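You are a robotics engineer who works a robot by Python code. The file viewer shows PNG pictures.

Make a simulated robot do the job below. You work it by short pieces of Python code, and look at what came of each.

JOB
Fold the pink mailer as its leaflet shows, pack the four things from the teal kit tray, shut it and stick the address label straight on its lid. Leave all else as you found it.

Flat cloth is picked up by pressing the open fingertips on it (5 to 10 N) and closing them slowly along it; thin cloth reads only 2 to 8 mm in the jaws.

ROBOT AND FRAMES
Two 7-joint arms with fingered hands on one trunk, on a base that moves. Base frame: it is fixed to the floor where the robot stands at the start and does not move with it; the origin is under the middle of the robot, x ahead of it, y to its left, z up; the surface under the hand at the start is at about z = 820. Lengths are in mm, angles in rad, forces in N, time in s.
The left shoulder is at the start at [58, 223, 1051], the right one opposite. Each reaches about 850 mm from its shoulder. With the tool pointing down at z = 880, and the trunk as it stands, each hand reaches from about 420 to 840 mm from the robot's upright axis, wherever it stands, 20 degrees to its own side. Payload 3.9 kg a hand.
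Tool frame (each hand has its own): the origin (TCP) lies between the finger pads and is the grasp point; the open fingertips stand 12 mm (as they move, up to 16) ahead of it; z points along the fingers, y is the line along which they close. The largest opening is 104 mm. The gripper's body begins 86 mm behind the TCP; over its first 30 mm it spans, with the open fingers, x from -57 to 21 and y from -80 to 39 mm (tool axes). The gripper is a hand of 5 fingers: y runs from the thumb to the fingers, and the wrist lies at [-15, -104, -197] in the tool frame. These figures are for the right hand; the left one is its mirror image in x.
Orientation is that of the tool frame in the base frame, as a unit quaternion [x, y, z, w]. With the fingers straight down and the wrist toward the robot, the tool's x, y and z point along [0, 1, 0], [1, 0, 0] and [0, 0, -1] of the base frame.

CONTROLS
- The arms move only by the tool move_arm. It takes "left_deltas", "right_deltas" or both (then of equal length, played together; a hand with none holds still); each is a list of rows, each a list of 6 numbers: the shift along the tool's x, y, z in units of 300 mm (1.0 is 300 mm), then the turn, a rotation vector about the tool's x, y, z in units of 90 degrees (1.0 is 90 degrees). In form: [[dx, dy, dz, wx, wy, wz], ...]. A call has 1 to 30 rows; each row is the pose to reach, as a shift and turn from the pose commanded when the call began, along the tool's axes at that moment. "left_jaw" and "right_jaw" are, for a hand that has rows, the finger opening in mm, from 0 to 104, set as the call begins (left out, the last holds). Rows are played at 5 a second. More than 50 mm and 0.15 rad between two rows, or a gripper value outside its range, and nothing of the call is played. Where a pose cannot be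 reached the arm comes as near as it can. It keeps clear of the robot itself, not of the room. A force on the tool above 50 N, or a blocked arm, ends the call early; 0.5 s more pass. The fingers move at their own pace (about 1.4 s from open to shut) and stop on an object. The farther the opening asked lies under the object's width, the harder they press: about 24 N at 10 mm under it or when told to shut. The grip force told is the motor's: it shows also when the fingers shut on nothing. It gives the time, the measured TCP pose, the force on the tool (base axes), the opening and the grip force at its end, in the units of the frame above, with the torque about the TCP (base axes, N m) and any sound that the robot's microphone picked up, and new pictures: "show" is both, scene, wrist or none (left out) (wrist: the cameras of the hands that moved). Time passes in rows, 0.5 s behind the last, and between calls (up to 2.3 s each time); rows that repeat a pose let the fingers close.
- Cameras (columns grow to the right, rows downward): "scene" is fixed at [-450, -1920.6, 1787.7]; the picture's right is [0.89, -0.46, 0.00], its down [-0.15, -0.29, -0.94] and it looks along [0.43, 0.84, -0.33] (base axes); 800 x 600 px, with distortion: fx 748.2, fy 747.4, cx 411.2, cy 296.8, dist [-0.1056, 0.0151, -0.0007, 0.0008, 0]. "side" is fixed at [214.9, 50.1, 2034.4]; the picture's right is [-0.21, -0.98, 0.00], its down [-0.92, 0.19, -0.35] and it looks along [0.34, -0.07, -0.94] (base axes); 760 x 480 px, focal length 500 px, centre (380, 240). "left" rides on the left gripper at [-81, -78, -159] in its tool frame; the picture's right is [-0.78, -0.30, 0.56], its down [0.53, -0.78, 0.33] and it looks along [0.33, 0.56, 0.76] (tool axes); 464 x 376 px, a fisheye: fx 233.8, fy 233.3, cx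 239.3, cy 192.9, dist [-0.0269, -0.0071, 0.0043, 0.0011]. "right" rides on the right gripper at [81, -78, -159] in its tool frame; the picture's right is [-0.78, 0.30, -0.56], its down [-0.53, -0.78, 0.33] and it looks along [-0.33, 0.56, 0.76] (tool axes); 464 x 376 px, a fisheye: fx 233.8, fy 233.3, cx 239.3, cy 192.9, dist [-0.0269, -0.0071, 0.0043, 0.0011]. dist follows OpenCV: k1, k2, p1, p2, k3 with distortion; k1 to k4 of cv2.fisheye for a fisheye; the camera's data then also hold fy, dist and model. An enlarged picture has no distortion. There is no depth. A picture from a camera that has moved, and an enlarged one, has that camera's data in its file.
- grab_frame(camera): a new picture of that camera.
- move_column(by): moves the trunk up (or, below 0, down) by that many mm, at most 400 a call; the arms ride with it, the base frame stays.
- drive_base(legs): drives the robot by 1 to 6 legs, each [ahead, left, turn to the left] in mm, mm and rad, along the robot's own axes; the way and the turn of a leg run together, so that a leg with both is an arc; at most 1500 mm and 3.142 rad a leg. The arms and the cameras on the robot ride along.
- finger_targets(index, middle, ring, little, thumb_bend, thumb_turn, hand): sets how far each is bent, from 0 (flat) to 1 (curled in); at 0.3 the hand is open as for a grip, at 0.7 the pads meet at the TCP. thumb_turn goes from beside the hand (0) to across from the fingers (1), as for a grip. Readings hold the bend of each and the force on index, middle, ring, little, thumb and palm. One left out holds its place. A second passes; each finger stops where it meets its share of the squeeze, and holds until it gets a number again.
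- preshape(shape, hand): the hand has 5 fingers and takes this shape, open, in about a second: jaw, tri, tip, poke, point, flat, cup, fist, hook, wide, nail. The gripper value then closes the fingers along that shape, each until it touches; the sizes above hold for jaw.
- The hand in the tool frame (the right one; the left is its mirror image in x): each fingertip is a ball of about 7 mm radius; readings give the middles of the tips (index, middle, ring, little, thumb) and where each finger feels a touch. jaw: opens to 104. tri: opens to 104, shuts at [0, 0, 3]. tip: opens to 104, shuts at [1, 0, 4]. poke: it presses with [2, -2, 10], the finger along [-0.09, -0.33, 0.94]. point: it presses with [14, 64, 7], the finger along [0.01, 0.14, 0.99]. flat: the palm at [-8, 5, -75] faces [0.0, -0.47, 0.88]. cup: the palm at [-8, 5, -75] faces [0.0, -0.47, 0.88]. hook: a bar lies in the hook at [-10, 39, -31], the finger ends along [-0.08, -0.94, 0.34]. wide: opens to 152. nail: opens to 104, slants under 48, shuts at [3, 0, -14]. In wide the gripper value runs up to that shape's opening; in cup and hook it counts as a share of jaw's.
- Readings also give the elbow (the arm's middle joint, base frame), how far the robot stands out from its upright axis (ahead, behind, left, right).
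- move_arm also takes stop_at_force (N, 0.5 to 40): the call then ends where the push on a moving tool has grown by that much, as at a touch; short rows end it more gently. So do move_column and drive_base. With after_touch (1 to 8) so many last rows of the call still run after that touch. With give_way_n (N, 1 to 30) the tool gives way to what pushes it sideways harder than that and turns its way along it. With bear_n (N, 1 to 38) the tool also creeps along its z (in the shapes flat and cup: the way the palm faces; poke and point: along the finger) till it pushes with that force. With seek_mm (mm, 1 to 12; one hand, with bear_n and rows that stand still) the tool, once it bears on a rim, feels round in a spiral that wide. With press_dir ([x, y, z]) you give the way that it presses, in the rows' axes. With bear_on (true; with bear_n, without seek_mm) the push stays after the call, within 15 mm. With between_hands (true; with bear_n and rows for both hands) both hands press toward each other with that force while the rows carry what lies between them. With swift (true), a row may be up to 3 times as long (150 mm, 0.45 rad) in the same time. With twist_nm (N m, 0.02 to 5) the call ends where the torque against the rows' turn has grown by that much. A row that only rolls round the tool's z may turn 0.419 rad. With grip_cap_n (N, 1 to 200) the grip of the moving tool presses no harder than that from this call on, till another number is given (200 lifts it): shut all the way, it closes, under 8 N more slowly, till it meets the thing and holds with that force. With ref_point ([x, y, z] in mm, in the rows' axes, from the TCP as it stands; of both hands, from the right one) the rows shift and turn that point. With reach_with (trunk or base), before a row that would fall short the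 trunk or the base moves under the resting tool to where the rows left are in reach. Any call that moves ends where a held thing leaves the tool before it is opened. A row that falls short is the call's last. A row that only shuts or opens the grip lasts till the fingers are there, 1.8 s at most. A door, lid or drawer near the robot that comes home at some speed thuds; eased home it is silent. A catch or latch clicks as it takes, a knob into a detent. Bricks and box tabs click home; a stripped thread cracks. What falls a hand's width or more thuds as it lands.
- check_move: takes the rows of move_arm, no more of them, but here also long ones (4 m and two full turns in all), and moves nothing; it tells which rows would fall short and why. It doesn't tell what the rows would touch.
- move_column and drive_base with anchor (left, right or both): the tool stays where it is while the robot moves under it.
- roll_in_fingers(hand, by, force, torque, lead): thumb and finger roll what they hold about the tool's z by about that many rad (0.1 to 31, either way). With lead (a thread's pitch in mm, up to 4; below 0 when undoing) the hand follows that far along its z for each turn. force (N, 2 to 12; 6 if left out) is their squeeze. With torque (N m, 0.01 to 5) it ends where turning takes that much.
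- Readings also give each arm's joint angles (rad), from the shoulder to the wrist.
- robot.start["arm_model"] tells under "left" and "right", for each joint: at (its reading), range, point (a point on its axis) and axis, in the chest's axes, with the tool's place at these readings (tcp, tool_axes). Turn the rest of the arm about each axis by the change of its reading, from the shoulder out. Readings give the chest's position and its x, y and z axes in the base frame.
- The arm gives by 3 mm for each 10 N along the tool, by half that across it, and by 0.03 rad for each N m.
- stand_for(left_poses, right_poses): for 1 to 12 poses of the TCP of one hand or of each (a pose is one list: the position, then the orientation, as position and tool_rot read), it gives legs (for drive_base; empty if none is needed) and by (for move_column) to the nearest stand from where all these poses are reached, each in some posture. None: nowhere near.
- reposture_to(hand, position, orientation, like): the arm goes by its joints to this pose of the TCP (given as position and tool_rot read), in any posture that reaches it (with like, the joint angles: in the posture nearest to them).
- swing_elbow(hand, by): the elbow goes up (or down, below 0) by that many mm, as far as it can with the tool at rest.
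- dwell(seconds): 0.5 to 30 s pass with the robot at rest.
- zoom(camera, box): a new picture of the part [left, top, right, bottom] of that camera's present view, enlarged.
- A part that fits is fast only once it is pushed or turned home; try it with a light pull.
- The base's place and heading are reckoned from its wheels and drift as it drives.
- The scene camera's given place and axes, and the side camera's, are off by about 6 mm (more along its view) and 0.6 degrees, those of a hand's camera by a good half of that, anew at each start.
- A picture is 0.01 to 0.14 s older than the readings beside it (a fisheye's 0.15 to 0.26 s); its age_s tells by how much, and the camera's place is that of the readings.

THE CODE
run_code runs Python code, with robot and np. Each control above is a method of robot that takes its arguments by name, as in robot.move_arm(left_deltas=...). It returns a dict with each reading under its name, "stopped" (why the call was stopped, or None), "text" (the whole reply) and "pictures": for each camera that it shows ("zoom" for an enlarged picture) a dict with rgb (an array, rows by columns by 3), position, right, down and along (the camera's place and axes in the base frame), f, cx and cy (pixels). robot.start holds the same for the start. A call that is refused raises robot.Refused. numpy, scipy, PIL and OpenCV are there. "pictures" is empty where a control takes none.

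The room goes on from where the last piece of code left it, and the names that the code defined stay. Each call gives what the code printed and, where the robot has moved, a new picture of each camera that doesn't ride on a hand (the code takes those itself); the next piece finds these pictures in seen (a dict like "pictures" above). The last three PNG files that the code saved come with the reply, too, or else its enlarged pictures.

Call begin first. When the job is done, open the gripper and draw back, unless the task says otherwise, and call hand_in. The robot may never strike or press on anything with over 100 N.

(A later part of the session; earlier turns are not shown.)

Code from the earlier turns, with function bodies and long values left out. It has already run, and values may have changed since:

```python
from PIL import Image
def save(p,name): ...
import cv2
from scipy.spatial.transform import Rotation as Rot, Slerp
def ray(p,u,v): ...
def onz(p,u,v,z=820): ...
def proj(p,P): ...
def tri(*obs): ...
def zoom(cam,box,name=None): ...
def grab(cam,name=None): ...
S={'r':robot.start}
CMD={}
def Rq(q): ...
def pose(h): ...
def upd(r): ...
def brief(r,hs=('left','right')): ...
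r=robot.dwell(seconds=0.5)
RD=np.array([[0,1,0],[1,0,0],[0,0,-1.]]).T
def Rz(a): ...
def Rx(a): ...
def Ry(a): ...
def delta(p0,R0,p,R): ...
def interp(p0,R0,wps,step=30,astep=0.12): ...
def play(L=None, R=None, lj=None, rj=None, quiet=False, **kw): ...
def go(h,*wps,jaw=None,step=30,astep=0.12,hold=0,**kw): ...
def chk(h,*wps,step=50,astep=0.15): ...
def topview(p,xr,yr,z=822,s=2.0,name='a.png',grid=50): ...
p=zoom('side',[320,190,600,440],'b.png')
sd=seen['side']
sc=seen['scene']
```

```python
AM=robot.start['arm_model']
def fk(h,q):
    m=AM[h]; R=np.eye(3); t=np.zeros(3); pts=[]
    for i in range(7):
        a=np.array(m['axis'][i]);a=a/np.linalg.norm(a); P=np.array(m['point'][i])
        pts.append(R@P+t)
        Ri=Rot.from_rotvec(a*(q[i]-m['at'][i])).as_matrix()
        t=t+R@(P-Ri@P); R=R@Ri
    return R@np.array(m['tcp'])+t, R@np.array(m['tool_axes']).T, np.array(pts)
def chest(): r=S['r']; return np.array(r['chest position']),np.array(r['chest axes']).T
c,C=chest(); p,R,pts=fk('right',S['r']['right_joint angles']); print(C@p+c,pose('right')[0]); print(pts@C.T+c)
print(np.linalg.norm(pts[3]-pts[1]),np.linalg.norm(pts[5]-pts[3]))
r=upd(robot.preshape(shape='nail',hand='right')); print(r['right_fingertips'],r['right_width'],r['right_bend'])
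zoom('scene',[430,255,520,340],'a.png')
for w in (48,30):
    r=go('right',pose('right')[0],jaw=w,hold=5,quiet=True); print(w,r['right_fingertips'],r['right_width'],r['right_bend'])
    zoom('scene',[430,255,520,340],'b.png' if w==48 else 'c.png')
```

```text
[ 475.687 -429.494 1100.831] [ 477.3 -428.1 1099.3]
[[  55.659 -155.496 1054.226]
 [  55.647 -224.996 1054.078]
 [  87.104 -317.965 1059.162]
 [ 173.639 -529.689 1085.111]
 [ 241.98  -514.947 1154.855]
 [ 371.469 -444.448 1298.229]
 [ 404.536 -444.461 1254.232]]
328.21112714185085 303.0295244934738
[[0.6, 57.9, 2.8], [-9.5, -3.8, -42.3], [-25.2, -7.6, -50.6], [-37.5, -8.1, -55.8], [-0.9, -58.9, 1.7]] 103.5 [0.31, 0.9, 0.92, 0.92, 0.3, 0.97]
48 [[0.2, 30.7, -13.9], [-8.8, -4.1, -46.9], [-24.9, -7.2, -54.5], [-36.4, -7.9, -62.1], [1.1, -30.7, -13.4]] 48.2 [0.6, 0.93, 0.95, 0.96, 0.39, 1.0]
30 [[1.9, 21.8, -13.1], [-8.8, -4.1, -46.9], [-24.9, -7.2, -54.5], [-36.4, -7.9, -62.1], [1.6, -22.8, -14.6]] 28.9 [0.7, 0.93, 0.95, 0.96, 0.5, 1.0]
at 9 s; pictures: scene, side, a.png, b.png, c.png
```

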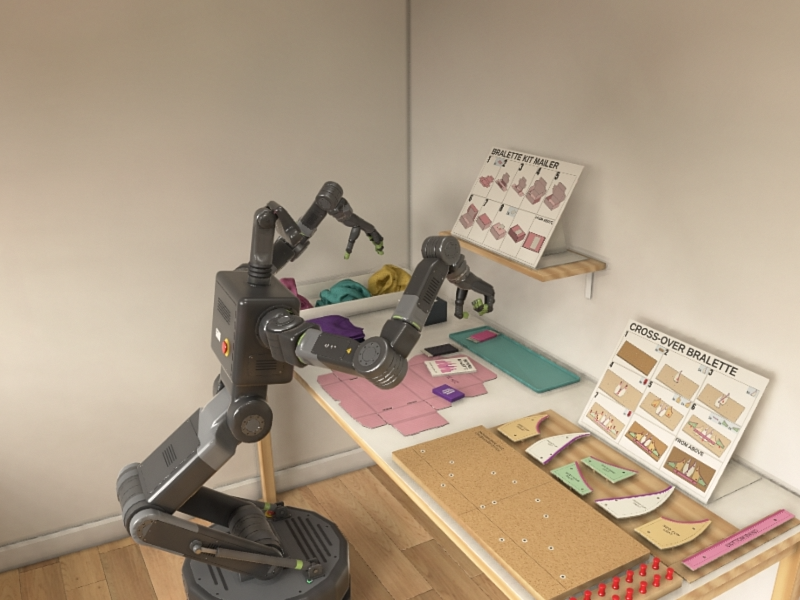

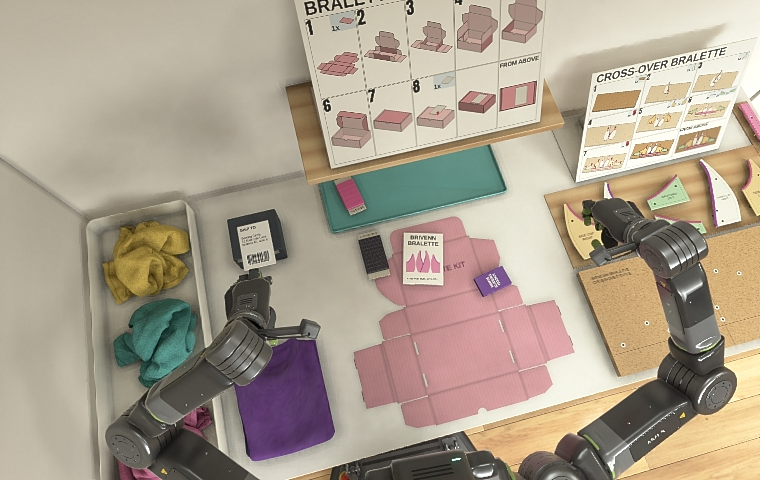

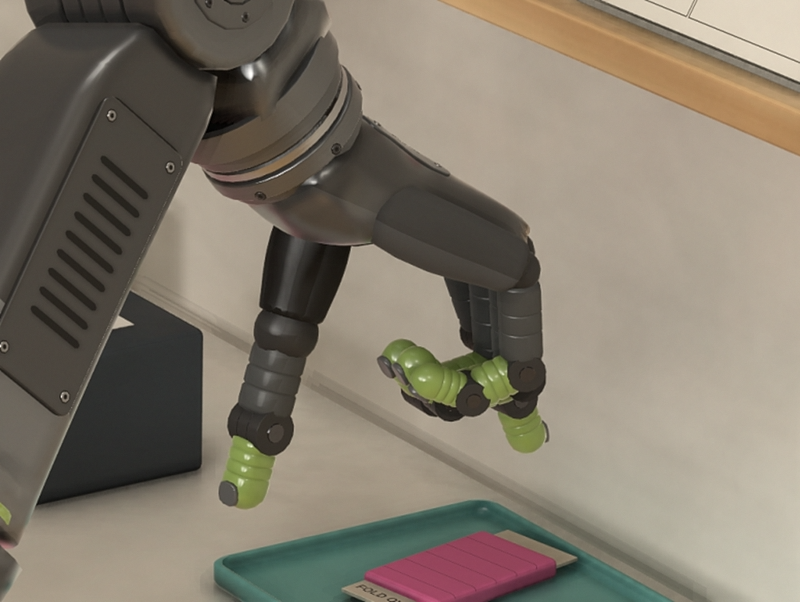

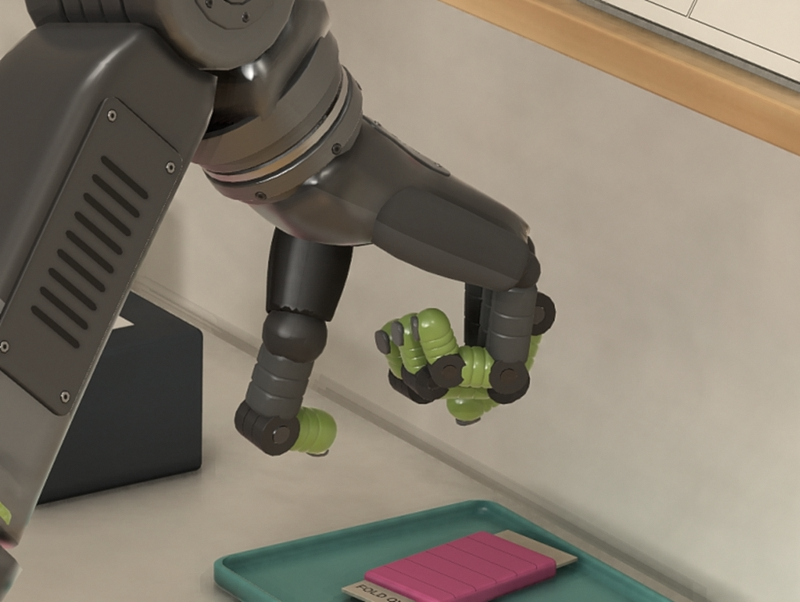

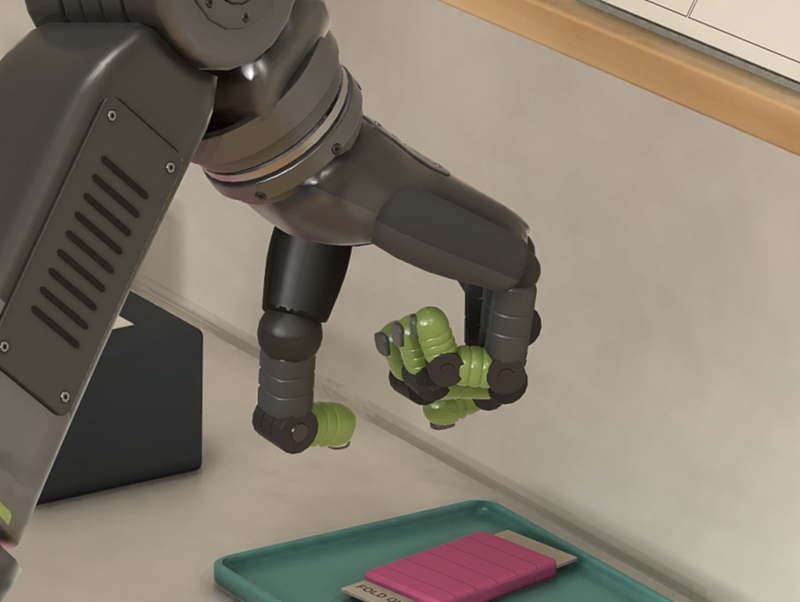

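```python
r=upd(robot.preshape(shape='jaw',hand='right'))
def zoom_at(cam,P,half,name=None,base=None):
    b=base or grab(cam); u,v=proj(b,P)[0]; H,W=b['rgb'].shape[:2]
    hh=half*H/W
    u=min(max(u,half),W-half); v=min(max(v,hh),H-hh)
    return zoom(cam,[u-half,v-hh,u+half,v+hh],name)
CAL={'right':[],'left':[]}
tgt=[580,-135,828]
sdz=zoom_at('side',tgt,65); scz=zoom_at('scene',tgt,70)
for P,R in [([470,-260,1000],RD),([520,-290,960],Rz(30)@RD),([470,-200,960],Rz(-25)@RD),([560,-260,980],Rz(55)@RD),([480,-250,930],Ry(-20)@RD)]:
    t=chk('right',(P,R))
    if not t.startswith('every'): continue
    go('right',(P,R),hold=2)
    CAL['right'].append((pose('right'),zoom_at('right',tgt,75)))
print(len(CAL['right']))
for n,(ps,p) in zip('abc',CAL['right'][-3:]): save(p,n+'.png')
```

```text
4 rows: every row is in reach
right fingertips at the last pose, as now bent (base frame): [[528.0, -256.0, 999.0], [528.0, -272.0, 998.0], [525.0, -289.0, 1001.0], [525.0, -304.0, 1020.0], [412.0, -260.0, 1000.0]]
right p [ 470.5 -259.4  998.9] q [ 0.707  0.707 -0.001  0.   ] F [-0.7  0.3  0.4] w 98.5 g 0.0 ff [0.1, 0.0, 0.0, 0.0, 0.0, 0.0]
right joints allow a turn about the tool's z of: [5.585, -0.524]
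4 rows: every row is in reach
right fingertips at the last pose, as now bent (base frame): [[569.0, -257.0, 961.0], [578.0, -271.0, 960.0], [586.0, -286.0, 962.0], [592.0, -300.0, 982.0], [469.0, -320.0, 961.0]]
right p [ 521.4 -291.1  963. ] q [0.5   0.866 0.001 0.002] F [-0.8  0.4  0. ] w 98.5 g 0.0 ff [0.0, 0.1, 0.0, 0.1, 0.0, 0.0]
right joints allow a turn about the tool's z of: [6.109, 0.0]
7 rows: every row is in reach
right fingertips at the last pose, as now bent (base frame): [[526.0, -220.0, 958.0], [518.0, -235.0, 957.0], [511.0, -250.0, 959.0], [503.0, -263.0, 979.0], [416.0, -174.0, 959.0]]
right p [ 469.5 -199.5  959.5] q [ 0.843  0.538  0.001 -0.001] F [0.2 0.3 0.2] w 98.5 g 0.0 ff [0.0, 0.1, 0.1, 0.0, 0.0, 0.0]
right joints allow a turn about the tool's z of: [4.887, -1.222]
10 rows: right hand would fall short: row 8, 9, 10 (row 8: joint 7 at its end (1 is at the shoulder); short by 5.0 mm and 0.07 rad; another posture of the arm reaches the last pose; with reach_with the robot looks for a place from which the rows are in reach)
right fingertips at the last pose, as now bent (base frame): [[589.0, -209.0, 979.0], [603.0, -219.0, 978.0], [617.0, -229.0, 980.0], [628.0, -239.0, 1000.0], [525.0, -309.0, 979.0]]
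4 rows: every row is in reach
right fingertips at the last pose, as now bent (base frame): [[536.0, -245.0, 949.0], [536.0, -262.0, 948.0], [536.0, -279.0, 950.0], [527.0, -294.0, 968.0], [424.0, -250.0, 909.0]]
right p [ 480.9 -250.2  929.7] q [0.698 0.696 0.12  0.12 ] F [-0.3 -0.2  0.5] w 98.6 g 0.1 ff [0.0, 0.0, 0.1, 0.0, 0.2, 0.0]
right joints allow a turn about the tool's z of: [5.236, -0.698]
4
at 18 s; pictures: scene, side, a.png, b.png, c.png
```

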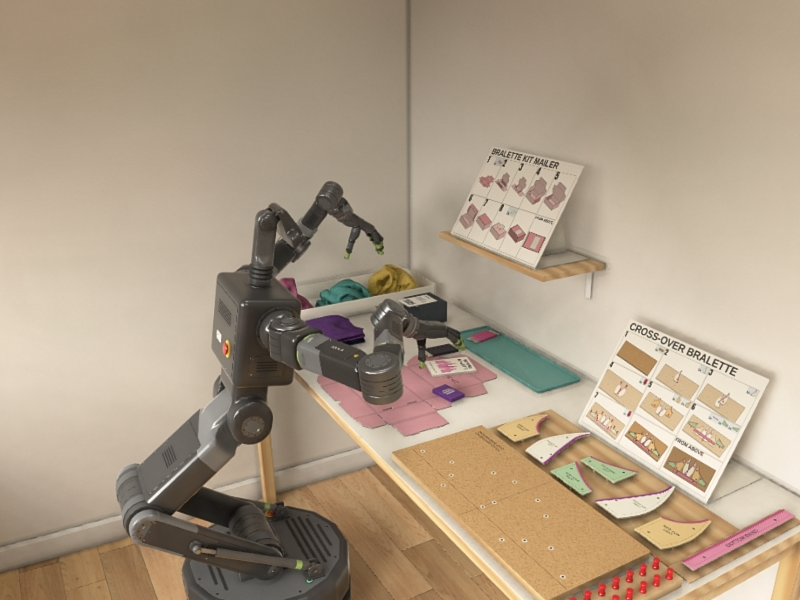

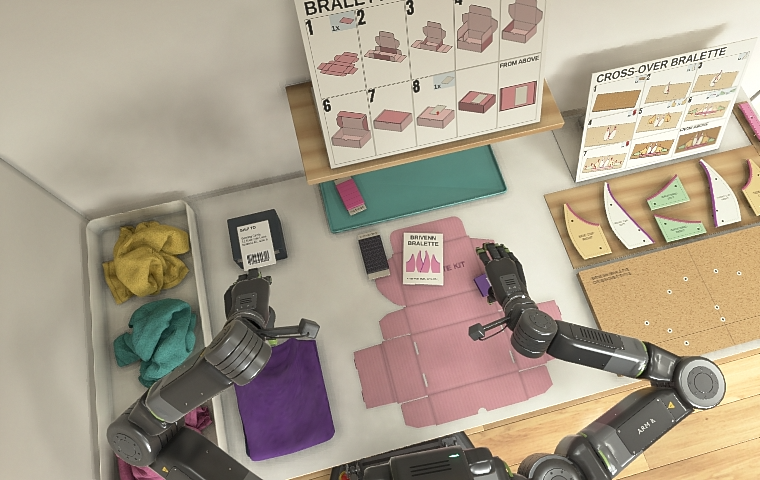

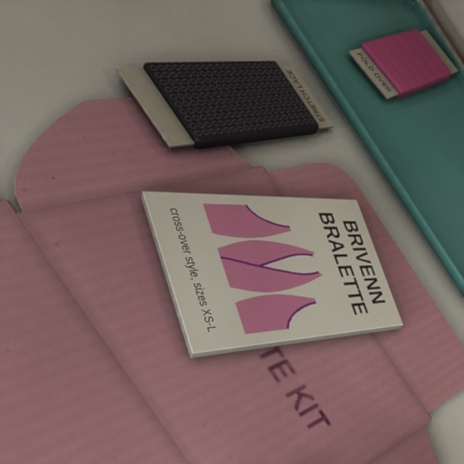

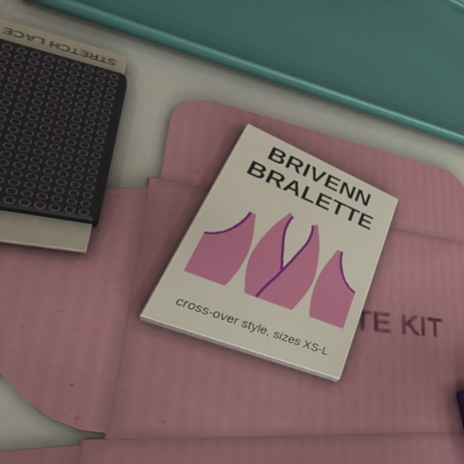

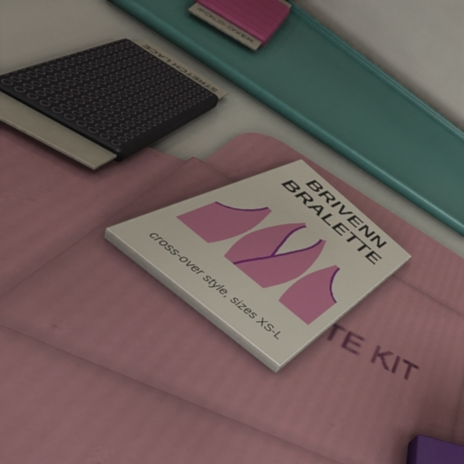

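```python
for P,R in [([500,-100,980],Rz(-55)@RD),([520,-200,1020],Ry(12)@Rz(-10)@RD)]:
    t=chk('right',(P,R))
    if not t.startswith('every'): continue
    go('right',(P,R),hold=2)
    CAL['right'].append((pose('right'),zoom_at('right',tgt,75)))
go('right',([480,-380,1020],RD))
for P,R in [([470,40,1020],RD),([540,40,960],Rz(-35)@RD),([470,-40,960],Rz(15)@RD),([600,20,980],Rz(-70)@RD),([480,0,930],Ry(-20)@Rz(-15)@RD)]:
    t=chk('left',(P,R))
    if not t.startswith('every'): continue
    go('left',(P,R),hold=2)
    CAL['left'].append((pose('left'),zoom_at('left',tgt,75)))
print(len(CAL['right']),len(CAL['left']))
Image.fromarray(np.hstack([p['rgb'] for ps,p in CAL['left'][-3:]])).save('a.png')
```

```text
7 rows: every row is in reach
right fingertips at the last pose, as now bent (base frame): [[537.0, -145.0, 980.0], [523.0, -155.0, 979.0], [510.0, -165.0, 980.0], [496.0, -172.0, 1000.0], [465.0, -51.0, 979.0]]
right p [ 498.3 -101.2  984.7] q [0.953 0.302 0.004 0.003] F [-0.2  0.6  0.7] w 98.6 g 0.0 ff [0.0, 0.0, 0.0, 0.0, 0.0, 0.0]
right joints allow a turn about the tool's z of: [4.363, -1.92]
6 rows: every row is in reach
right fingertips at the last pose, as now bent (base frame): [[578.0, -204.0, 1002.0], [574.0, -221.0, 1001.0], [572.0, -237.0, 1004.0], [572.0, -252.0, 1024.0], [462.0, -188.0, 1027.0]]
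right p [ 520.2 -201.  1017.5] q [ 0.763  0.637 -0.082 -0.071] F [-0.3  0.2  0.1] w 98.6 g 0.1 ff [0.1, 0.1, 0.1, 0.1, 0.1, 0.0]
right joints allow a turn about the tool's z of: [1.745, -0.873]
right p [ 478.8 -380.3 1019.6] q [0.707 0.707 0.002 0.   ] F [-0.1 -0.3 -0.8] w 98.6 g 0.0 ff [0.0, 0.0, 0.0, 0.0, 0.1, 0.0]
right joints allow a turn about the tool's z of: [2.443, -0.349]
4 rows: every row is in reach
left fingertips at the last pose, as now bent (base frame): [[527.0, 35.0, 1019.0], [528.0, 52.0, 1018.0], [529.0, 69.0, 1022.0], [526.0, 84.0, 1041.0], [410.0, 40.0, 1020.0]]
left p [ 468.5   40.8 1022.3] q [ 0.708  0.706 -0.001 -0.001] F [ 0.   0.9 -0.9] w 103.8 g 0.1 ff [0.0, 0.0, 0.1, 0.0, 0.0, 0.0]
left joints allow a turn about the tool's z of: [3.142, -2.269]
5 rows: every row is in reach
left fingertips at the last pose, as now bent (base frame): [[585.0, 2.0, 958.0], [595.0, 15.0, 957.0], [606.0, 29.0, 961.0], [612.0, 43.0, 980.0], [492.0, 74.0, 958.0]]
left p [539.1  40.2 961. ] q [ 0.886  0.463  0.    -0.002] F [ 0.   0.7 -0.1] w 103.8 g 0.1 ff [0.1, 0.0, 0.1, 0.1, 0.0, 0.0]
left joints allow a turn about the tool's z of: [2.094, -2.793]
6 rows: every row is in reach
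left fingertips at the last pose, as now bent (base frame): [[529.0, -31.0, 957.0], [526.0, -14.0, 956.0], [522.0, 2.0, 960.0], [515.0, 16.0, 978.0], [415.0, -56.0, 957.0]]
left p [472.7 -39.8 960.7] q [0.609 0.793 0.001 0.003] F [1.  0.8 1.4] w 103.8 g 0.1 ff [0.0, 0.0, 0.0, 0.0, 0.1, 0.1]
left joints allow a turn about the tool's z of: [3.665, -1.571]
10 rows: every row is in reach
left fingertips at the last pose, as now bent (base frame): [[613.0, -37.0, 976.0], [629.0, -32.0, 975.0], [646.0, -27.0, 979.0], [659.0, -19.0, 998.0], [579.0, 75.0, 976.0]]
left p [598.5  19.9 978.8] q [0.985 0.172 0.    0.003] F [-0.7  0.2 -0.2] w 103.8 g 0.1 ff [0.0, 0.0, 0.0, 0.1, 0.0, 0.0]
left joints allow a turn about the tool's z of: [0.873, -2.793]
7 rows: every row is in reach
left fingertips at the last pose, as now bent (base frame): [[533.0, -21.0, 946.0], [538.0, -5.0, 946.0], [542.0, 11.0, 952.0], [536.0, 26.0, 970.0], [427.0, 14.0, 909.0]]
left p [480.4   0.6 928.8] q [0.78  0.602 0.138 0.103] F [-0.1  0.9 -0.7] w 103.8 g 0.1 ff [0.0, 0.0, 0.0, 0.0, 0.0, 0.0]
left joints allow a turn about the tool's z of: [4.189, -1.571]
6 5
at 39 s; pictures: scene, side, a.png
```

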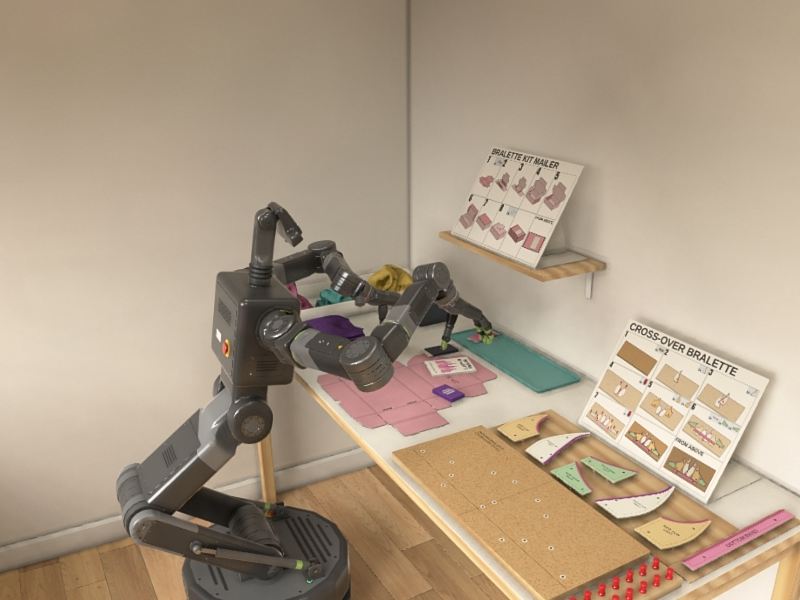

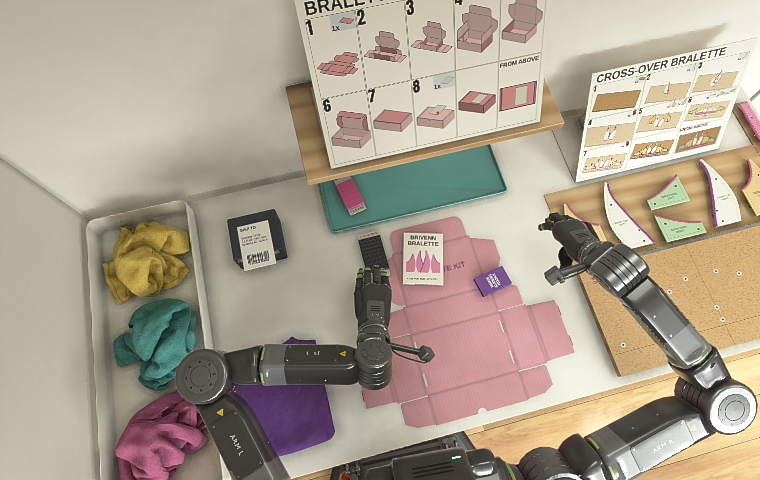

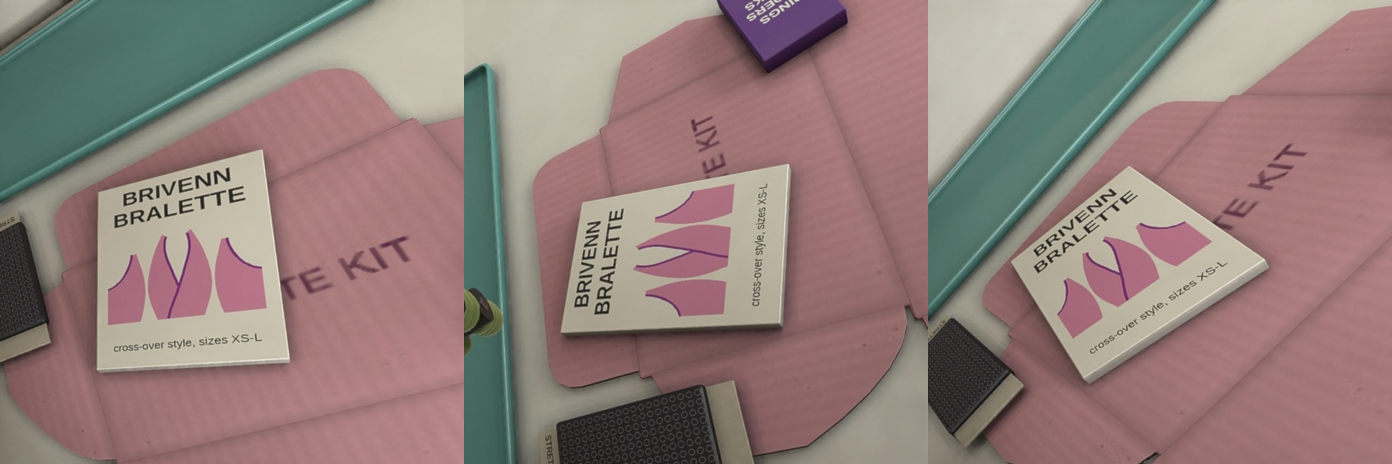

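```python
from scipy.optimize import least_squares
def rect(p,xr,yr,z,s):
    xs=xr[1]-np.arange(int((xr[1]-xr[0])*s))/s; ys=yr[1]-np.arange(int((yr[1]-yr[0])*s))/s
    X,Y=np.meshgrid(xs,ys,indexing='ij')
    uv=proj(p,np.stack([X.ravel(),Y.ravel(),np.full(X.size,z)],1)).astype(np.float32).reshape(*X.shape,2)
    return cv2.remap(p['rgb'],uv[...,0],uv[...,1],cv2.INTER_CUBIC)
xr,yr,zz,s=(470,700),(-250,-20),830,3
views=[('right',ps,p) for ps,p in CAL['right']]+[('left',ps,p) for ps,p in CAL['left']]+[('side',None,sdz),('scene',None,scz)]
G=[cv2.cvtColor(rect(p,xr,yr,zz,s),cv2.COLOR_RGB2GRAY) for _,_,p in views]
ref=G[2]; sift=cv2.SIFT_create(contrastThreshold=0.02)
def toP(uv): return np.stack([xr[1]-uv[:,1]/s,yr[1]-uv[:,0]/s,np.full(len(uv),zz)],1)
_,th=cv2.threshold(cv2.GaussianBlur(ref,(0,0),2),0,255,cv2.THRESH_OTSU)
# booklet quad in ref
pr=views[2][2]; quad=np.array([onz(pr,*q,z=zz) for q in [(249,125),(397,200),(339,376),(141,316)]])
quv=np.stack([(yr[1]-quad[:,1])*s,(xr[1]-quad[:,0])*s],1); cen=quv.mean(0); qin=cen+(quv-cen)*0.93
mask=np.zeros_like(ref); cv2.fillPoly(mask,[qin.astype(np.int32)],255)
k0,d0=sift.detectAndCompute(ref,mask)
pts=np.vstack([cen+(quv-cen)*0.8,cen]).astype(np.float32)
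OBS=[]
for i,g in enumerate(G):
    k,d=sift.detectAndCompute(g,None); m=[a for a,b in cv2.BFMatcher().knnMatch(d0,d,k=2) if a.distance<0.8*b.distance]
    A=np.float32([k0[a.queryIdx].pt for a in m]);B=np.float32([k[a.trainIdx].pt for a in m])
    H,inl=cv2.findHomography(A,B,cv2.RANSAC,2.0)
    gw=cv2.warpPerspective(g,H,ref.shape[::-1],flags=cv2.WARP_INVERSE_MAP|cv2.INTER_CUBIC)
    cc,H2=cv2.findTransformECC(ref.astype(np.float32),gw.astype(np.float32),np.eye(3,dtype=np.float32),cv2.MOTION_HOMOGRAPHY,(3,100,1e-6),mask,5)
    uv=cv2.perspectiveTransform(pts[None],H@H2)[0]
    OBS.append(proj(views[i][2],toP(uv))); print(views[i][0],int(inl.sum()),round(cc,3),toP(uv)[-1])
def corr(p,cam,ps,x):
    q=dict(p); dR=Rot.from_rotvec(x[:3]).as_matrix(); dt=x[3:]
    if ps is not None: dR=ps[1]@dR@ps[1].T; dt=ps[1]@dt
    for k in ('right','down','along'): q[k]=dR@np.array(p[k])
    q['position']=np.array(p['position'])+dt; return q
cams=['right','left','side','scene']
def res(x):
    X=x[24:].reshape(-1,3); out=[]
    for (cam,ps,p),o in zip(views,OBS):
        j=cams.index(cam); out.append(((proj(corr(p,cam,ps,x[6*j:6*j+6]),X)-o)/0.7).ravel())
    for j in range(4):
        k=0.6 if j<2 else 1
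        out.append(x[6*j:6*j+3]/(0.008*k)); out.append(x[6*j+3:6*j+6]/(5*k))
    return np.concatenate(out)
sol=least_squares(res,np.r_[np.zeros(24),toP(pts).ravel()],x_scale='jac')
print(np.sqrt(np.mean(sol.fun**2))); print(sol.x[:24].reshape(4,6)*[57.3,57.3,57.3,1,1,1]); print(sol.x[24:].reshape(-1,3))
print([round(float(np.sqrt(np.mean(sol.fun[i*10:i*10+10]**2))),2) for i in range(len(views))])
```

```text
right 242 0.997 [ 583.124 -135.572  830.   ]
right 224 0.995 [ 581.801 -134.215  830.   ]
right 459 1.0 [ 583.238 -136.747  830.   ]
right 231 0.988 [ 582.996 -133.81   830.   ]
right 255 0.961 [ 581.637 -138.193  830.   ]
right 294 0.988 [ 582.094 -131.433  830.   ]
left 195 0.994 [ 577.315 -135.06   830.   ]
left 251 0.994 [ 576.424 -136.069  830.   ]
left 247 0.994 [ 576.312 -136.836  830.   ]
left 229 0.993 [ 575.698 -133.72   830.   ]
left 232 0.993 [ 576.721 -136.521  830.   ]
side 130 0.988 [ 583.348 -139.378  830.   ]
scene 90 0.98 [623.63  -99.516 830.   ]
1.994420730624794
[[-0.067 -0.758 -0.493  0.91  -4.787 -0.752]
 [-0.063 -0.042 -0.386  0.62  -3.498 -6.885]
 [-0.019  0.265  0.507  0.348 -0.09  -3.025]
 [-0.492  0.304  0.582  1.479  0.842 -0.757]]
[[ 639.448 -109.872  829.217]
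 [ 621.226 -186.621  829.548]
 [ 518.497 -162.342  829.426]
 [ 535.04   -85.217  829.05 ]
 [ 578.573 -136.004  829.312]]
[2.23, 2.13, 1.21, 1.39, 1.93, 5.62, 0.91, 1.62, 1.71, 1.33, 1.39, 0.2, 0.43]
at 39 s; pictures: none, as the robot has not moved
```

```python
sol=least_squares(res,sol.x,x_scale='jac',loss='soft_l1')
XC={c:sol.x[6*j:6*j+6].copy() for j,c in enumerate(cams)}
print(sol.x[:24].reshape(4,6)*[57.3,57.3,57.3,1,1,1]); print(sol.x[24:].reshape(-1,3))
OFF={'R':np.eye(3),'t':np.zeros(3)}  # world -> reckoned frame, after drives
def fix(p,cam):
    q=corr(p,cam,pose(cam) if cam in('left','right') else None,XC[cam])
    if cam in('side','scene'):
        for k in ('right','down','along'): q[k]=OFF['R']@q[k]
        q['position']=OFF['R']@q['position']+OFF['t']
    return q
def zoom(cam,box,name=None):
    p=fix(robot.zoom(camera=cam,box=[int(b) for b in box])['pictures']['zoom'],cam)
    if name: save(p,name)
    return p
def grab(cam,name=None):
    p=fix(robot.grab_frame(camera=cam)['pictures'][cam],cam)
    if name: save(p,name)
    return p
def tips(h):
    p,R=pose(h); return np.array(S['r'][h+'_fingertips'])@R.T+p
go('left',([520,110,920],RD))
r=upd(robot.preshape(shape='poke',hand='left')); print(r['left_fingertips'],r['left_bend'])
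go('left',([520,110,845],RD))
r=go('left',([520,110,815],RD),step=3,stop_at_force=2); print(tips('left'))
r=upd(robot.dwell(seconds=0.6)); print(r['left_mean force'],tips('left')[0],r['left_finger forces'])
ps=zoom_at('side',tips('left')[0],40,'a.png'); print(proj(ps,tips('left')[0]))
ps=zoom_at('left',tips('left')[0],60,'b.png'); print(proj(ps,tips('left')[0]))
```

```text
[[ 0.059 -0.043 -0.4   -1.884 -4.095 -0.256]
 [-0.086 -0.051 -0.289  1.382 -3.671 -6.883]
 [ 0.041  0.24   0.377  0.708 -0.334 -3.626]
 [-0.429  0.396  0.511  0.81   0.516 -1.2  ]]
[[ 639.977 -109.821  828.737]
 [ 621.521 -186.51   828.819]
 [ 518.832 -162.039  828.813]
 [ 535.616  -84.911  828.679]
 [ 579.007 -135.82   828.794]]
left p [519.6 109.7 920. ] q [0.707 0.707 0.    0.001] F [ 0.2 -0.5  0.3] w 103.8 g 0.1 ff [0.0, 0.0, 0.0, 0.0, 0.0, 0.0]
left joints allow a turn about the tool's z of: [3.665, -2.269]
[[-2.8, 6.0, 4.9], [8.9, -3.1, -43.1], [25.3, -7.0, -51.4], [38.7, -9.0, -56.6], [-9.5, 0.2, -39.1]] [0.66, 0.9, 0.93, 0.93, 1.0, 0.95]
left p [520.6 107.7 846.9] q [0.707 0.707 0.001 0.   ] F [-0.3 -0.3  0.2] w 0.1 g 0.1 ff [0.1, 0.0, 0.0, 0.0, 0.1, 0.1]
left joints allow a turn about the tool's z of: [3.84, -1.92]
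left p [518.6 110.3 830.6] q [0.707 0.707 0.001 0.   ] F [-0.4 -0.3 -0.4] w 0.1 g 0.1 ff [0.1, 0.1, 0.0, 0.0, 0.1, 0.1]
STOPPED stopped in row 7 (left hand): the force on the tool changed by as much as was asked; the commanded pose now lies on the row's line, as far along as the tool got
left joints allow a turn about the tool's z of: [3.84, -1.92] | stopped in row 7 (left hand): the force on the tool changed by as much as was asked; the commanded pose now lies on the row's line, as far along as the tool got
[[518.404 108.004 827.796]
 [515.034 119.334 877.208]
 [511.522 135.122 885.425]
 [510.112 147.312 892.54 ]
 [515.042 104.142 871.586]]
[0.13, 0.26, 0.38] [518.204 107.704 827.896] [0.6, 0.1, 0.0, 0.1, 0.0, 0.1]
[[382.496 245.867]]
[[229.558 221.743]]
at 46 s; pictures: scene, side, a.png, b.png
```

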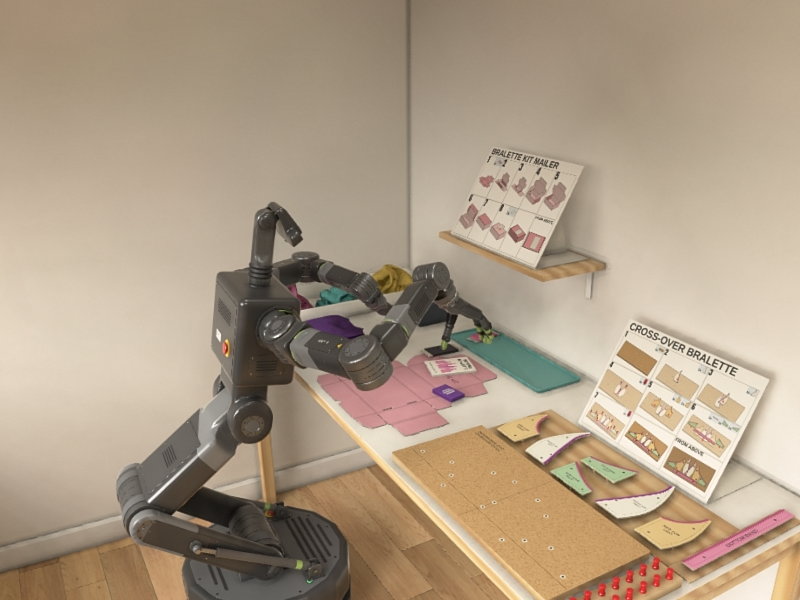

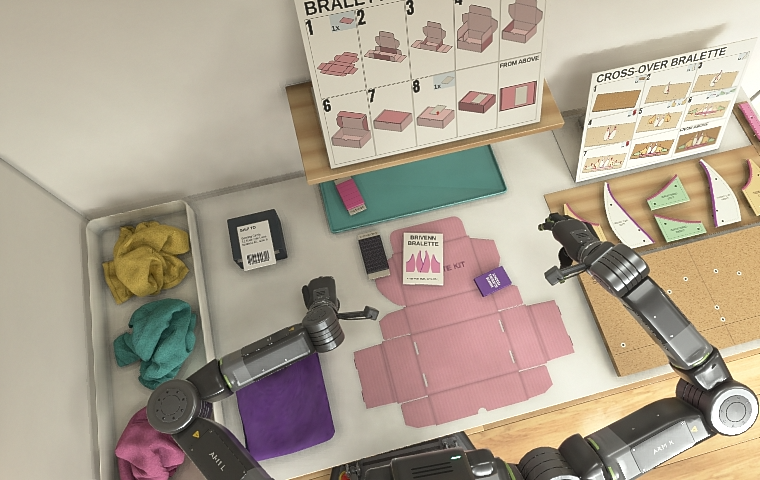

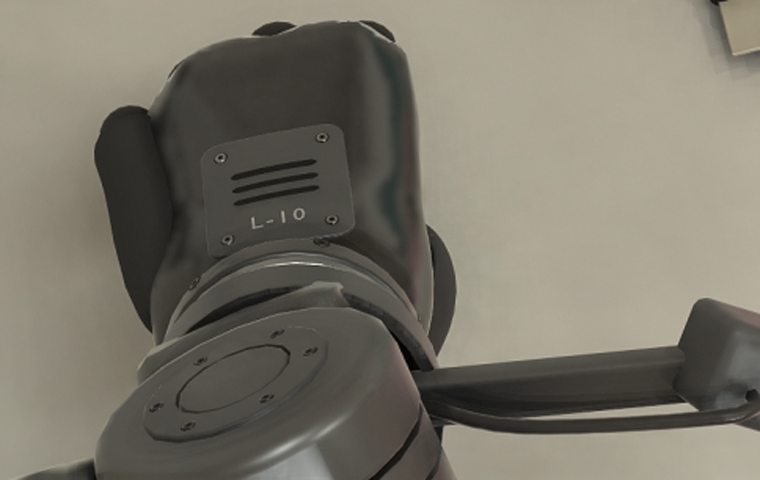

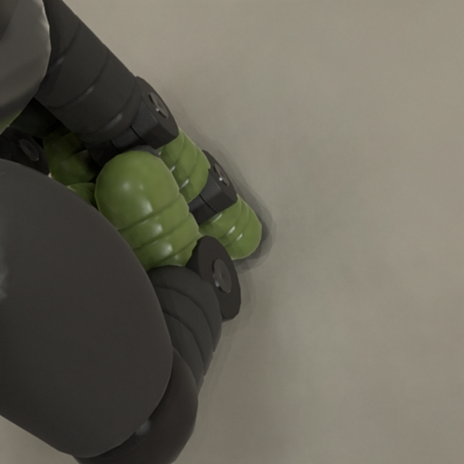

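```python
ZT=820.5
def fine(h,p,R=None,tol=0.8,n=3,**kw):
    for i in range(n):
        p0,R0=pose(h); Rt=R0 if R is None else R
        if np.linalg.norm(p0-p)<tol and np.linalg.norm(Rot.from_matrix(R0.T@Rt).as_rotvec())<0.008: break
        r=go(h,(np.array(p,float),Rt),hold=1,quiet=True,**kw)
        if r.get('stopped'): print(r['stopped']); break
    print(h,'fine err',np.round(pose(h)[0]-p,1))
_brief=brief
def brief(r,hs=('left','right')):
    for h in hs:
        print(h,'p',np.round(r[h+'_position'],1),'q',np.round(r[h+'_tool_rot'],3),'F',np.round(r.get(h+'_mean force',r[h+'_force']),1),'w',r[h+'_width'],'g',r[h+'_grip_force'],'ff',r[h+'_finger forces'])
    if r.get('stopped'): print('STOPPED',r['stopped'])
    extra=[l for l in r['text'].split('\n') if not (l.startswith('left_') or l.startswith('right_') or 'joints allow' in l or l==r.get('stopped') or l.split(':')[0] in ('clock','trunk travel left (down, up)','robot x, y, heading','stands out','chest position','chest axes'))]
    if extra: print(' | '.join(extra))
go('left',([520,160,950],RD)); upd(robot.preshape(shape='jaw',hand='left'))
pA=zoom_at('side',[490,-296,835],30,'a.png'); pB=zoom_at('scene',[490,-296,835],35,'b.png')
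pC=zoom_at('side',[700,-60,830],75); topview(pC,(490,870),(-220,80),z=832,s=2.5,name='c.png');
```

```text
left p [520.9 159.8 949.8] q [0.707 0.707 0.001 0.   ] F [-0.1 -0.6  0.9] w 0.1 g 0.0 ff [0.0, 0.1, 0.0, 0.0, 0.0, 0.0]
at 48 s; pictures: scene, side, a.png, b.png, c.png
```

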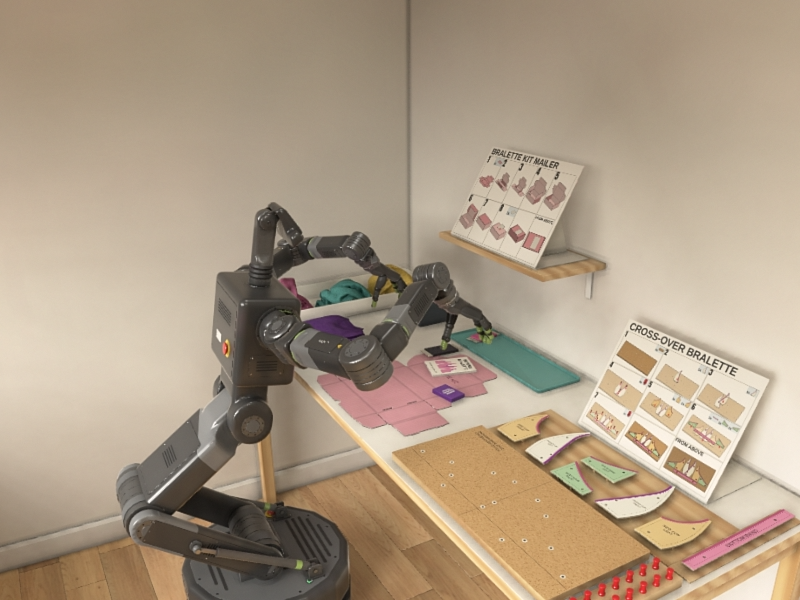

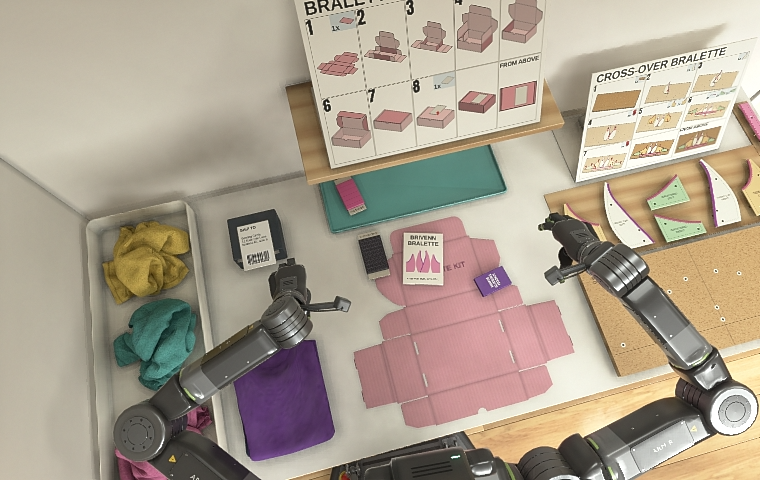

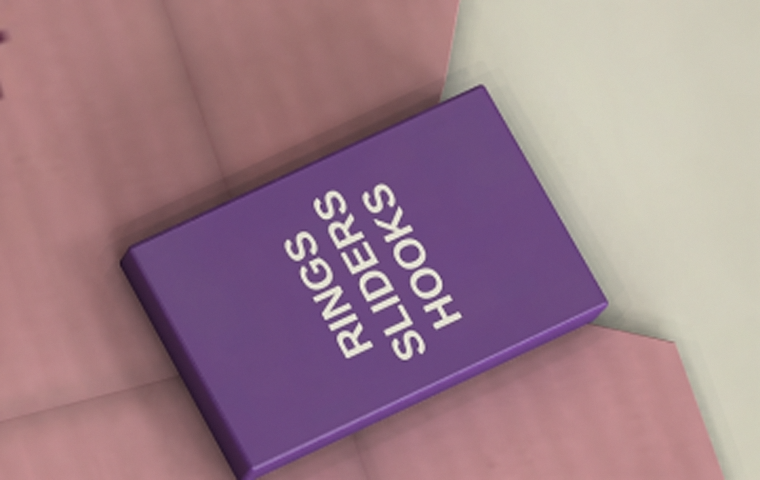

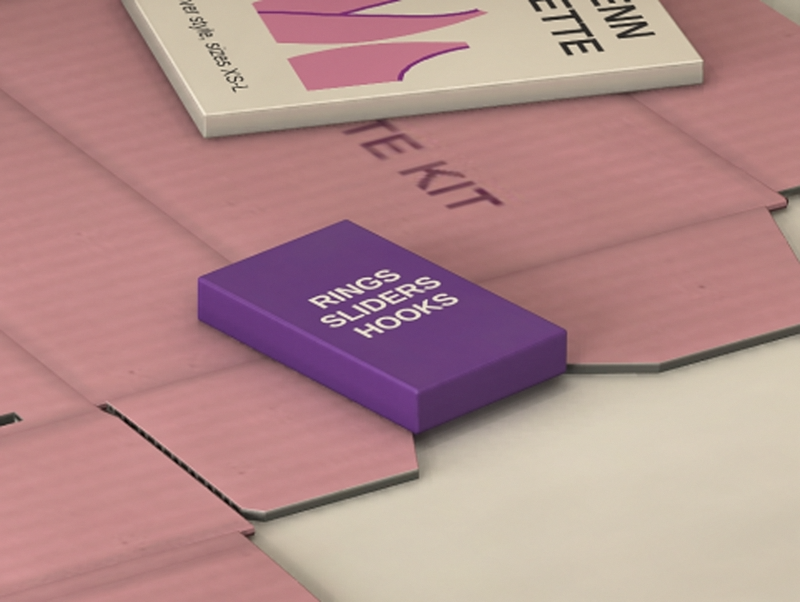

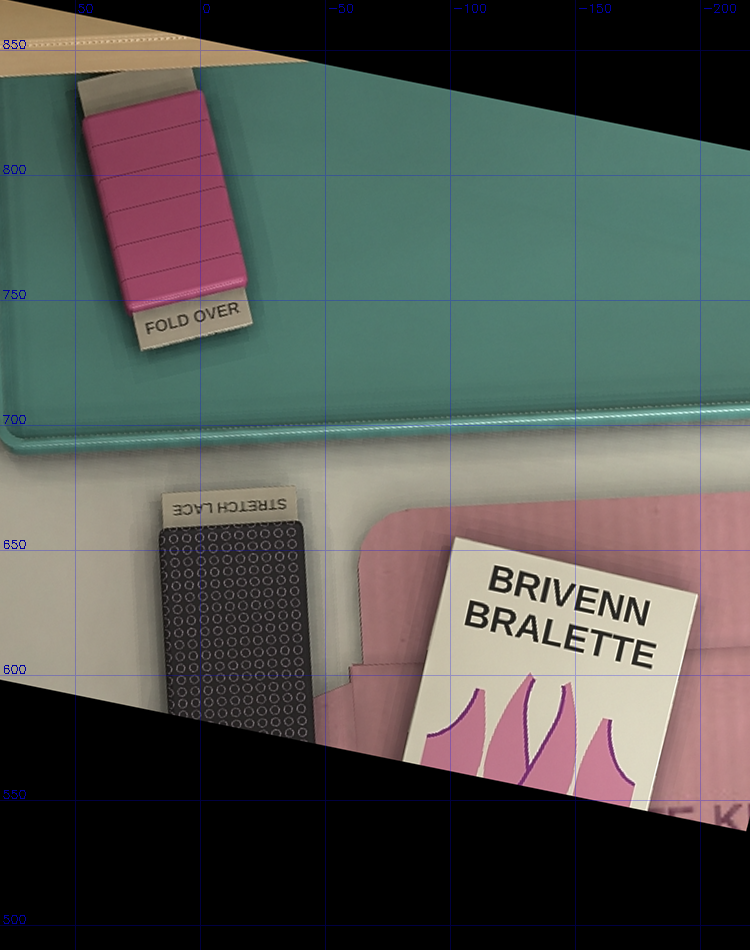

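```python
c4=[tri((pA,*a),(pB,*b)) for a,b in [((132,248),(347,220)),((484,86),(567,330)),((607,304),(418,393)),((252,472),(198,279))]]
for c in c4: print(c)
cs=np.array([c[0] for c in c4]); print(cs.mean(0),np.linalg.norm(cs[0]-cs[1]),np.linalg.norm(cs[1]-cs[2]),np.degrees(np.arctan2(*(cs[1]-cs[2]+cs[0]-cs[3])[[1,0]])))
zs=pB['f']; d=np.linalg.norm(cs[2]-pB['position']); print('mm/px vertical',d/zs/0.92,'box h',40*d/zs/0.92,'booklet',21*d/zs/0.92,'board',8.5*d/zs/0.92)
print(S['r']['right_joint angles'])
chk('right',([487,-292,900],Rz(12)@RD),([487,-292,836],Rz(12)@RD),([487,-292,900],Rz(12)@RD),([785,-330,880],Rz(3)@RD),([785,-330,840],Rz(3)@RD))
```

```text
(array([ 500.24 , -247.271,  833.645]), [0.0, 0.0])
(array([ 518.435, -324.347,  833.898]), [0.0, 0.0])
(array([ 470.609, -335.479,  833.328]), [0.2, 0.2])
(array([ 452.076, -258.313,  833.277]), [0.1, 0.1])
[ 485.34  -291.352  833.537] 79.19416326164213 49.10769781391704 13.006825191746348
mm/px vertical 0.2636017813305591 box h 10.544071253222365 booklet 5.535637407941741 board 2.240615141309753
[2.314, 1.351, -1.672, 1.918, -1.644, 1.414, -2.567]
15 rows: right hand would fall short: row 14, 15 (row 14: joint 7 at its end (1 is at the shoulder); short by 35.0 mm and 0.017 rad; the last pose is in reach with the trunk moved by -150.0 mm; with reach_with the robot looks for a place from which the rows are in reach)
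right fingertips at the last pose, as now bent (base frame): [[844.0, -321.0, 837.0], [844.0, -338.0, 836.0], [845.0, -355.0, 838.0], [844.0, -370.0, 858.0], [725.0, -333.0, 837.0]]
at 48 s; pictures: scene, side
```

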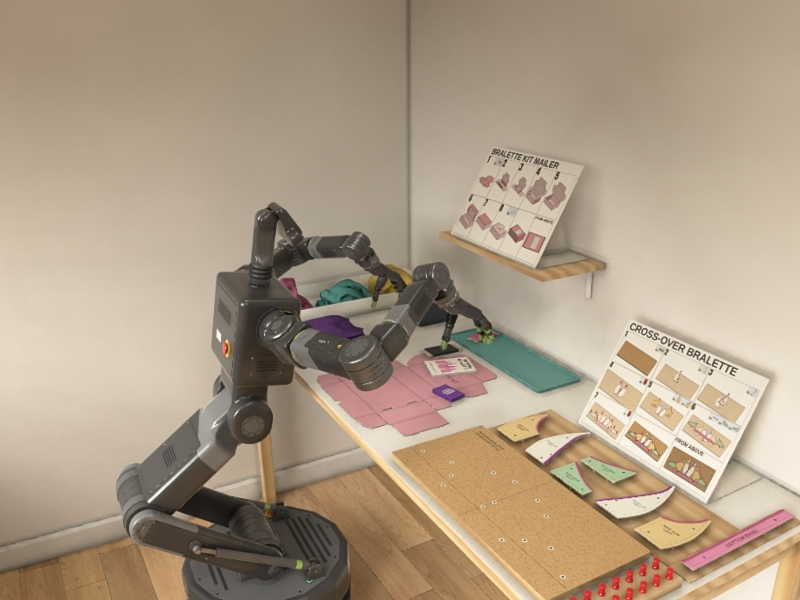

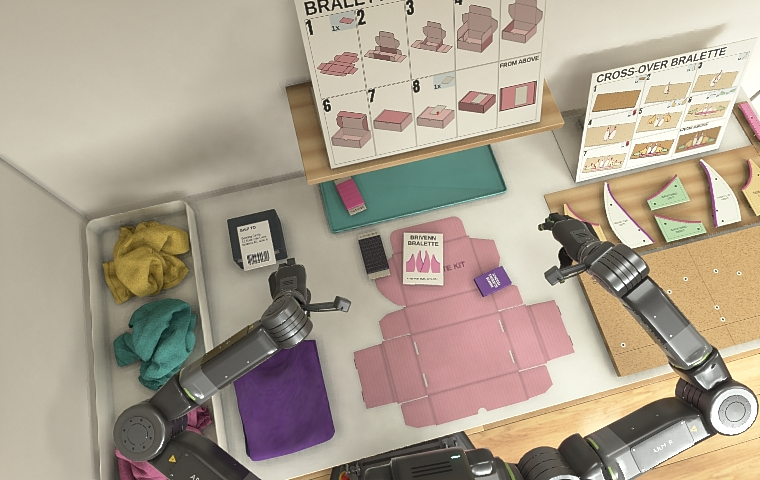

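```python
go('right',([440,-380,1000],RD))
q=np.array(S['r']['right_joint angles']); print(q)
like=q.copy(); like[4]+=np.pi; like[5]*=-1; like[6]+=np.pi
try:
    r=upd(robot.reposture_to(hand='right',position=[440,-380,1000],orientation=list(Rot.from_matrix(RD).as_quat()),like=[float(x) for x in like])); brief(r); print(r['right_joint angles'])
except robot.Refused as e: print('refused',e)
```

```text
right p [ 439.5 -380.   999.7] q [0.708 0.707 0.003 0.001] F [0.  0.1 0. ] w 98.6 g 0.0 ff [0.0, 0.0, 0.1, 0.0, 0.0, 0.1]
[ 2.306  1.477 -1.651  2.07  -1.658  1.431 -2.539]
left p [520.  160.8 948.8] q [ 0.707  0.707 -0.002  0.   ] F [-0.3 -0.5  0.6] w 104.2 g 0.0 ff [0.0, 0.1, 0.0, 0.1, 0.1, 0.1]
right p [ 439.7 -380.2  999.9] q [0.706 0.708 0.001 0.   ] F [0.1 0.1 0. ] w 98.6 g 0.1 ff [0.1, 0.1, 0.0, 0.0, 0.0, 0.0]
[2.117, 1.478, -1.478, 2.07, 1.47, -1.431, 0.595]
at 54 s; pictures: scene, side
```

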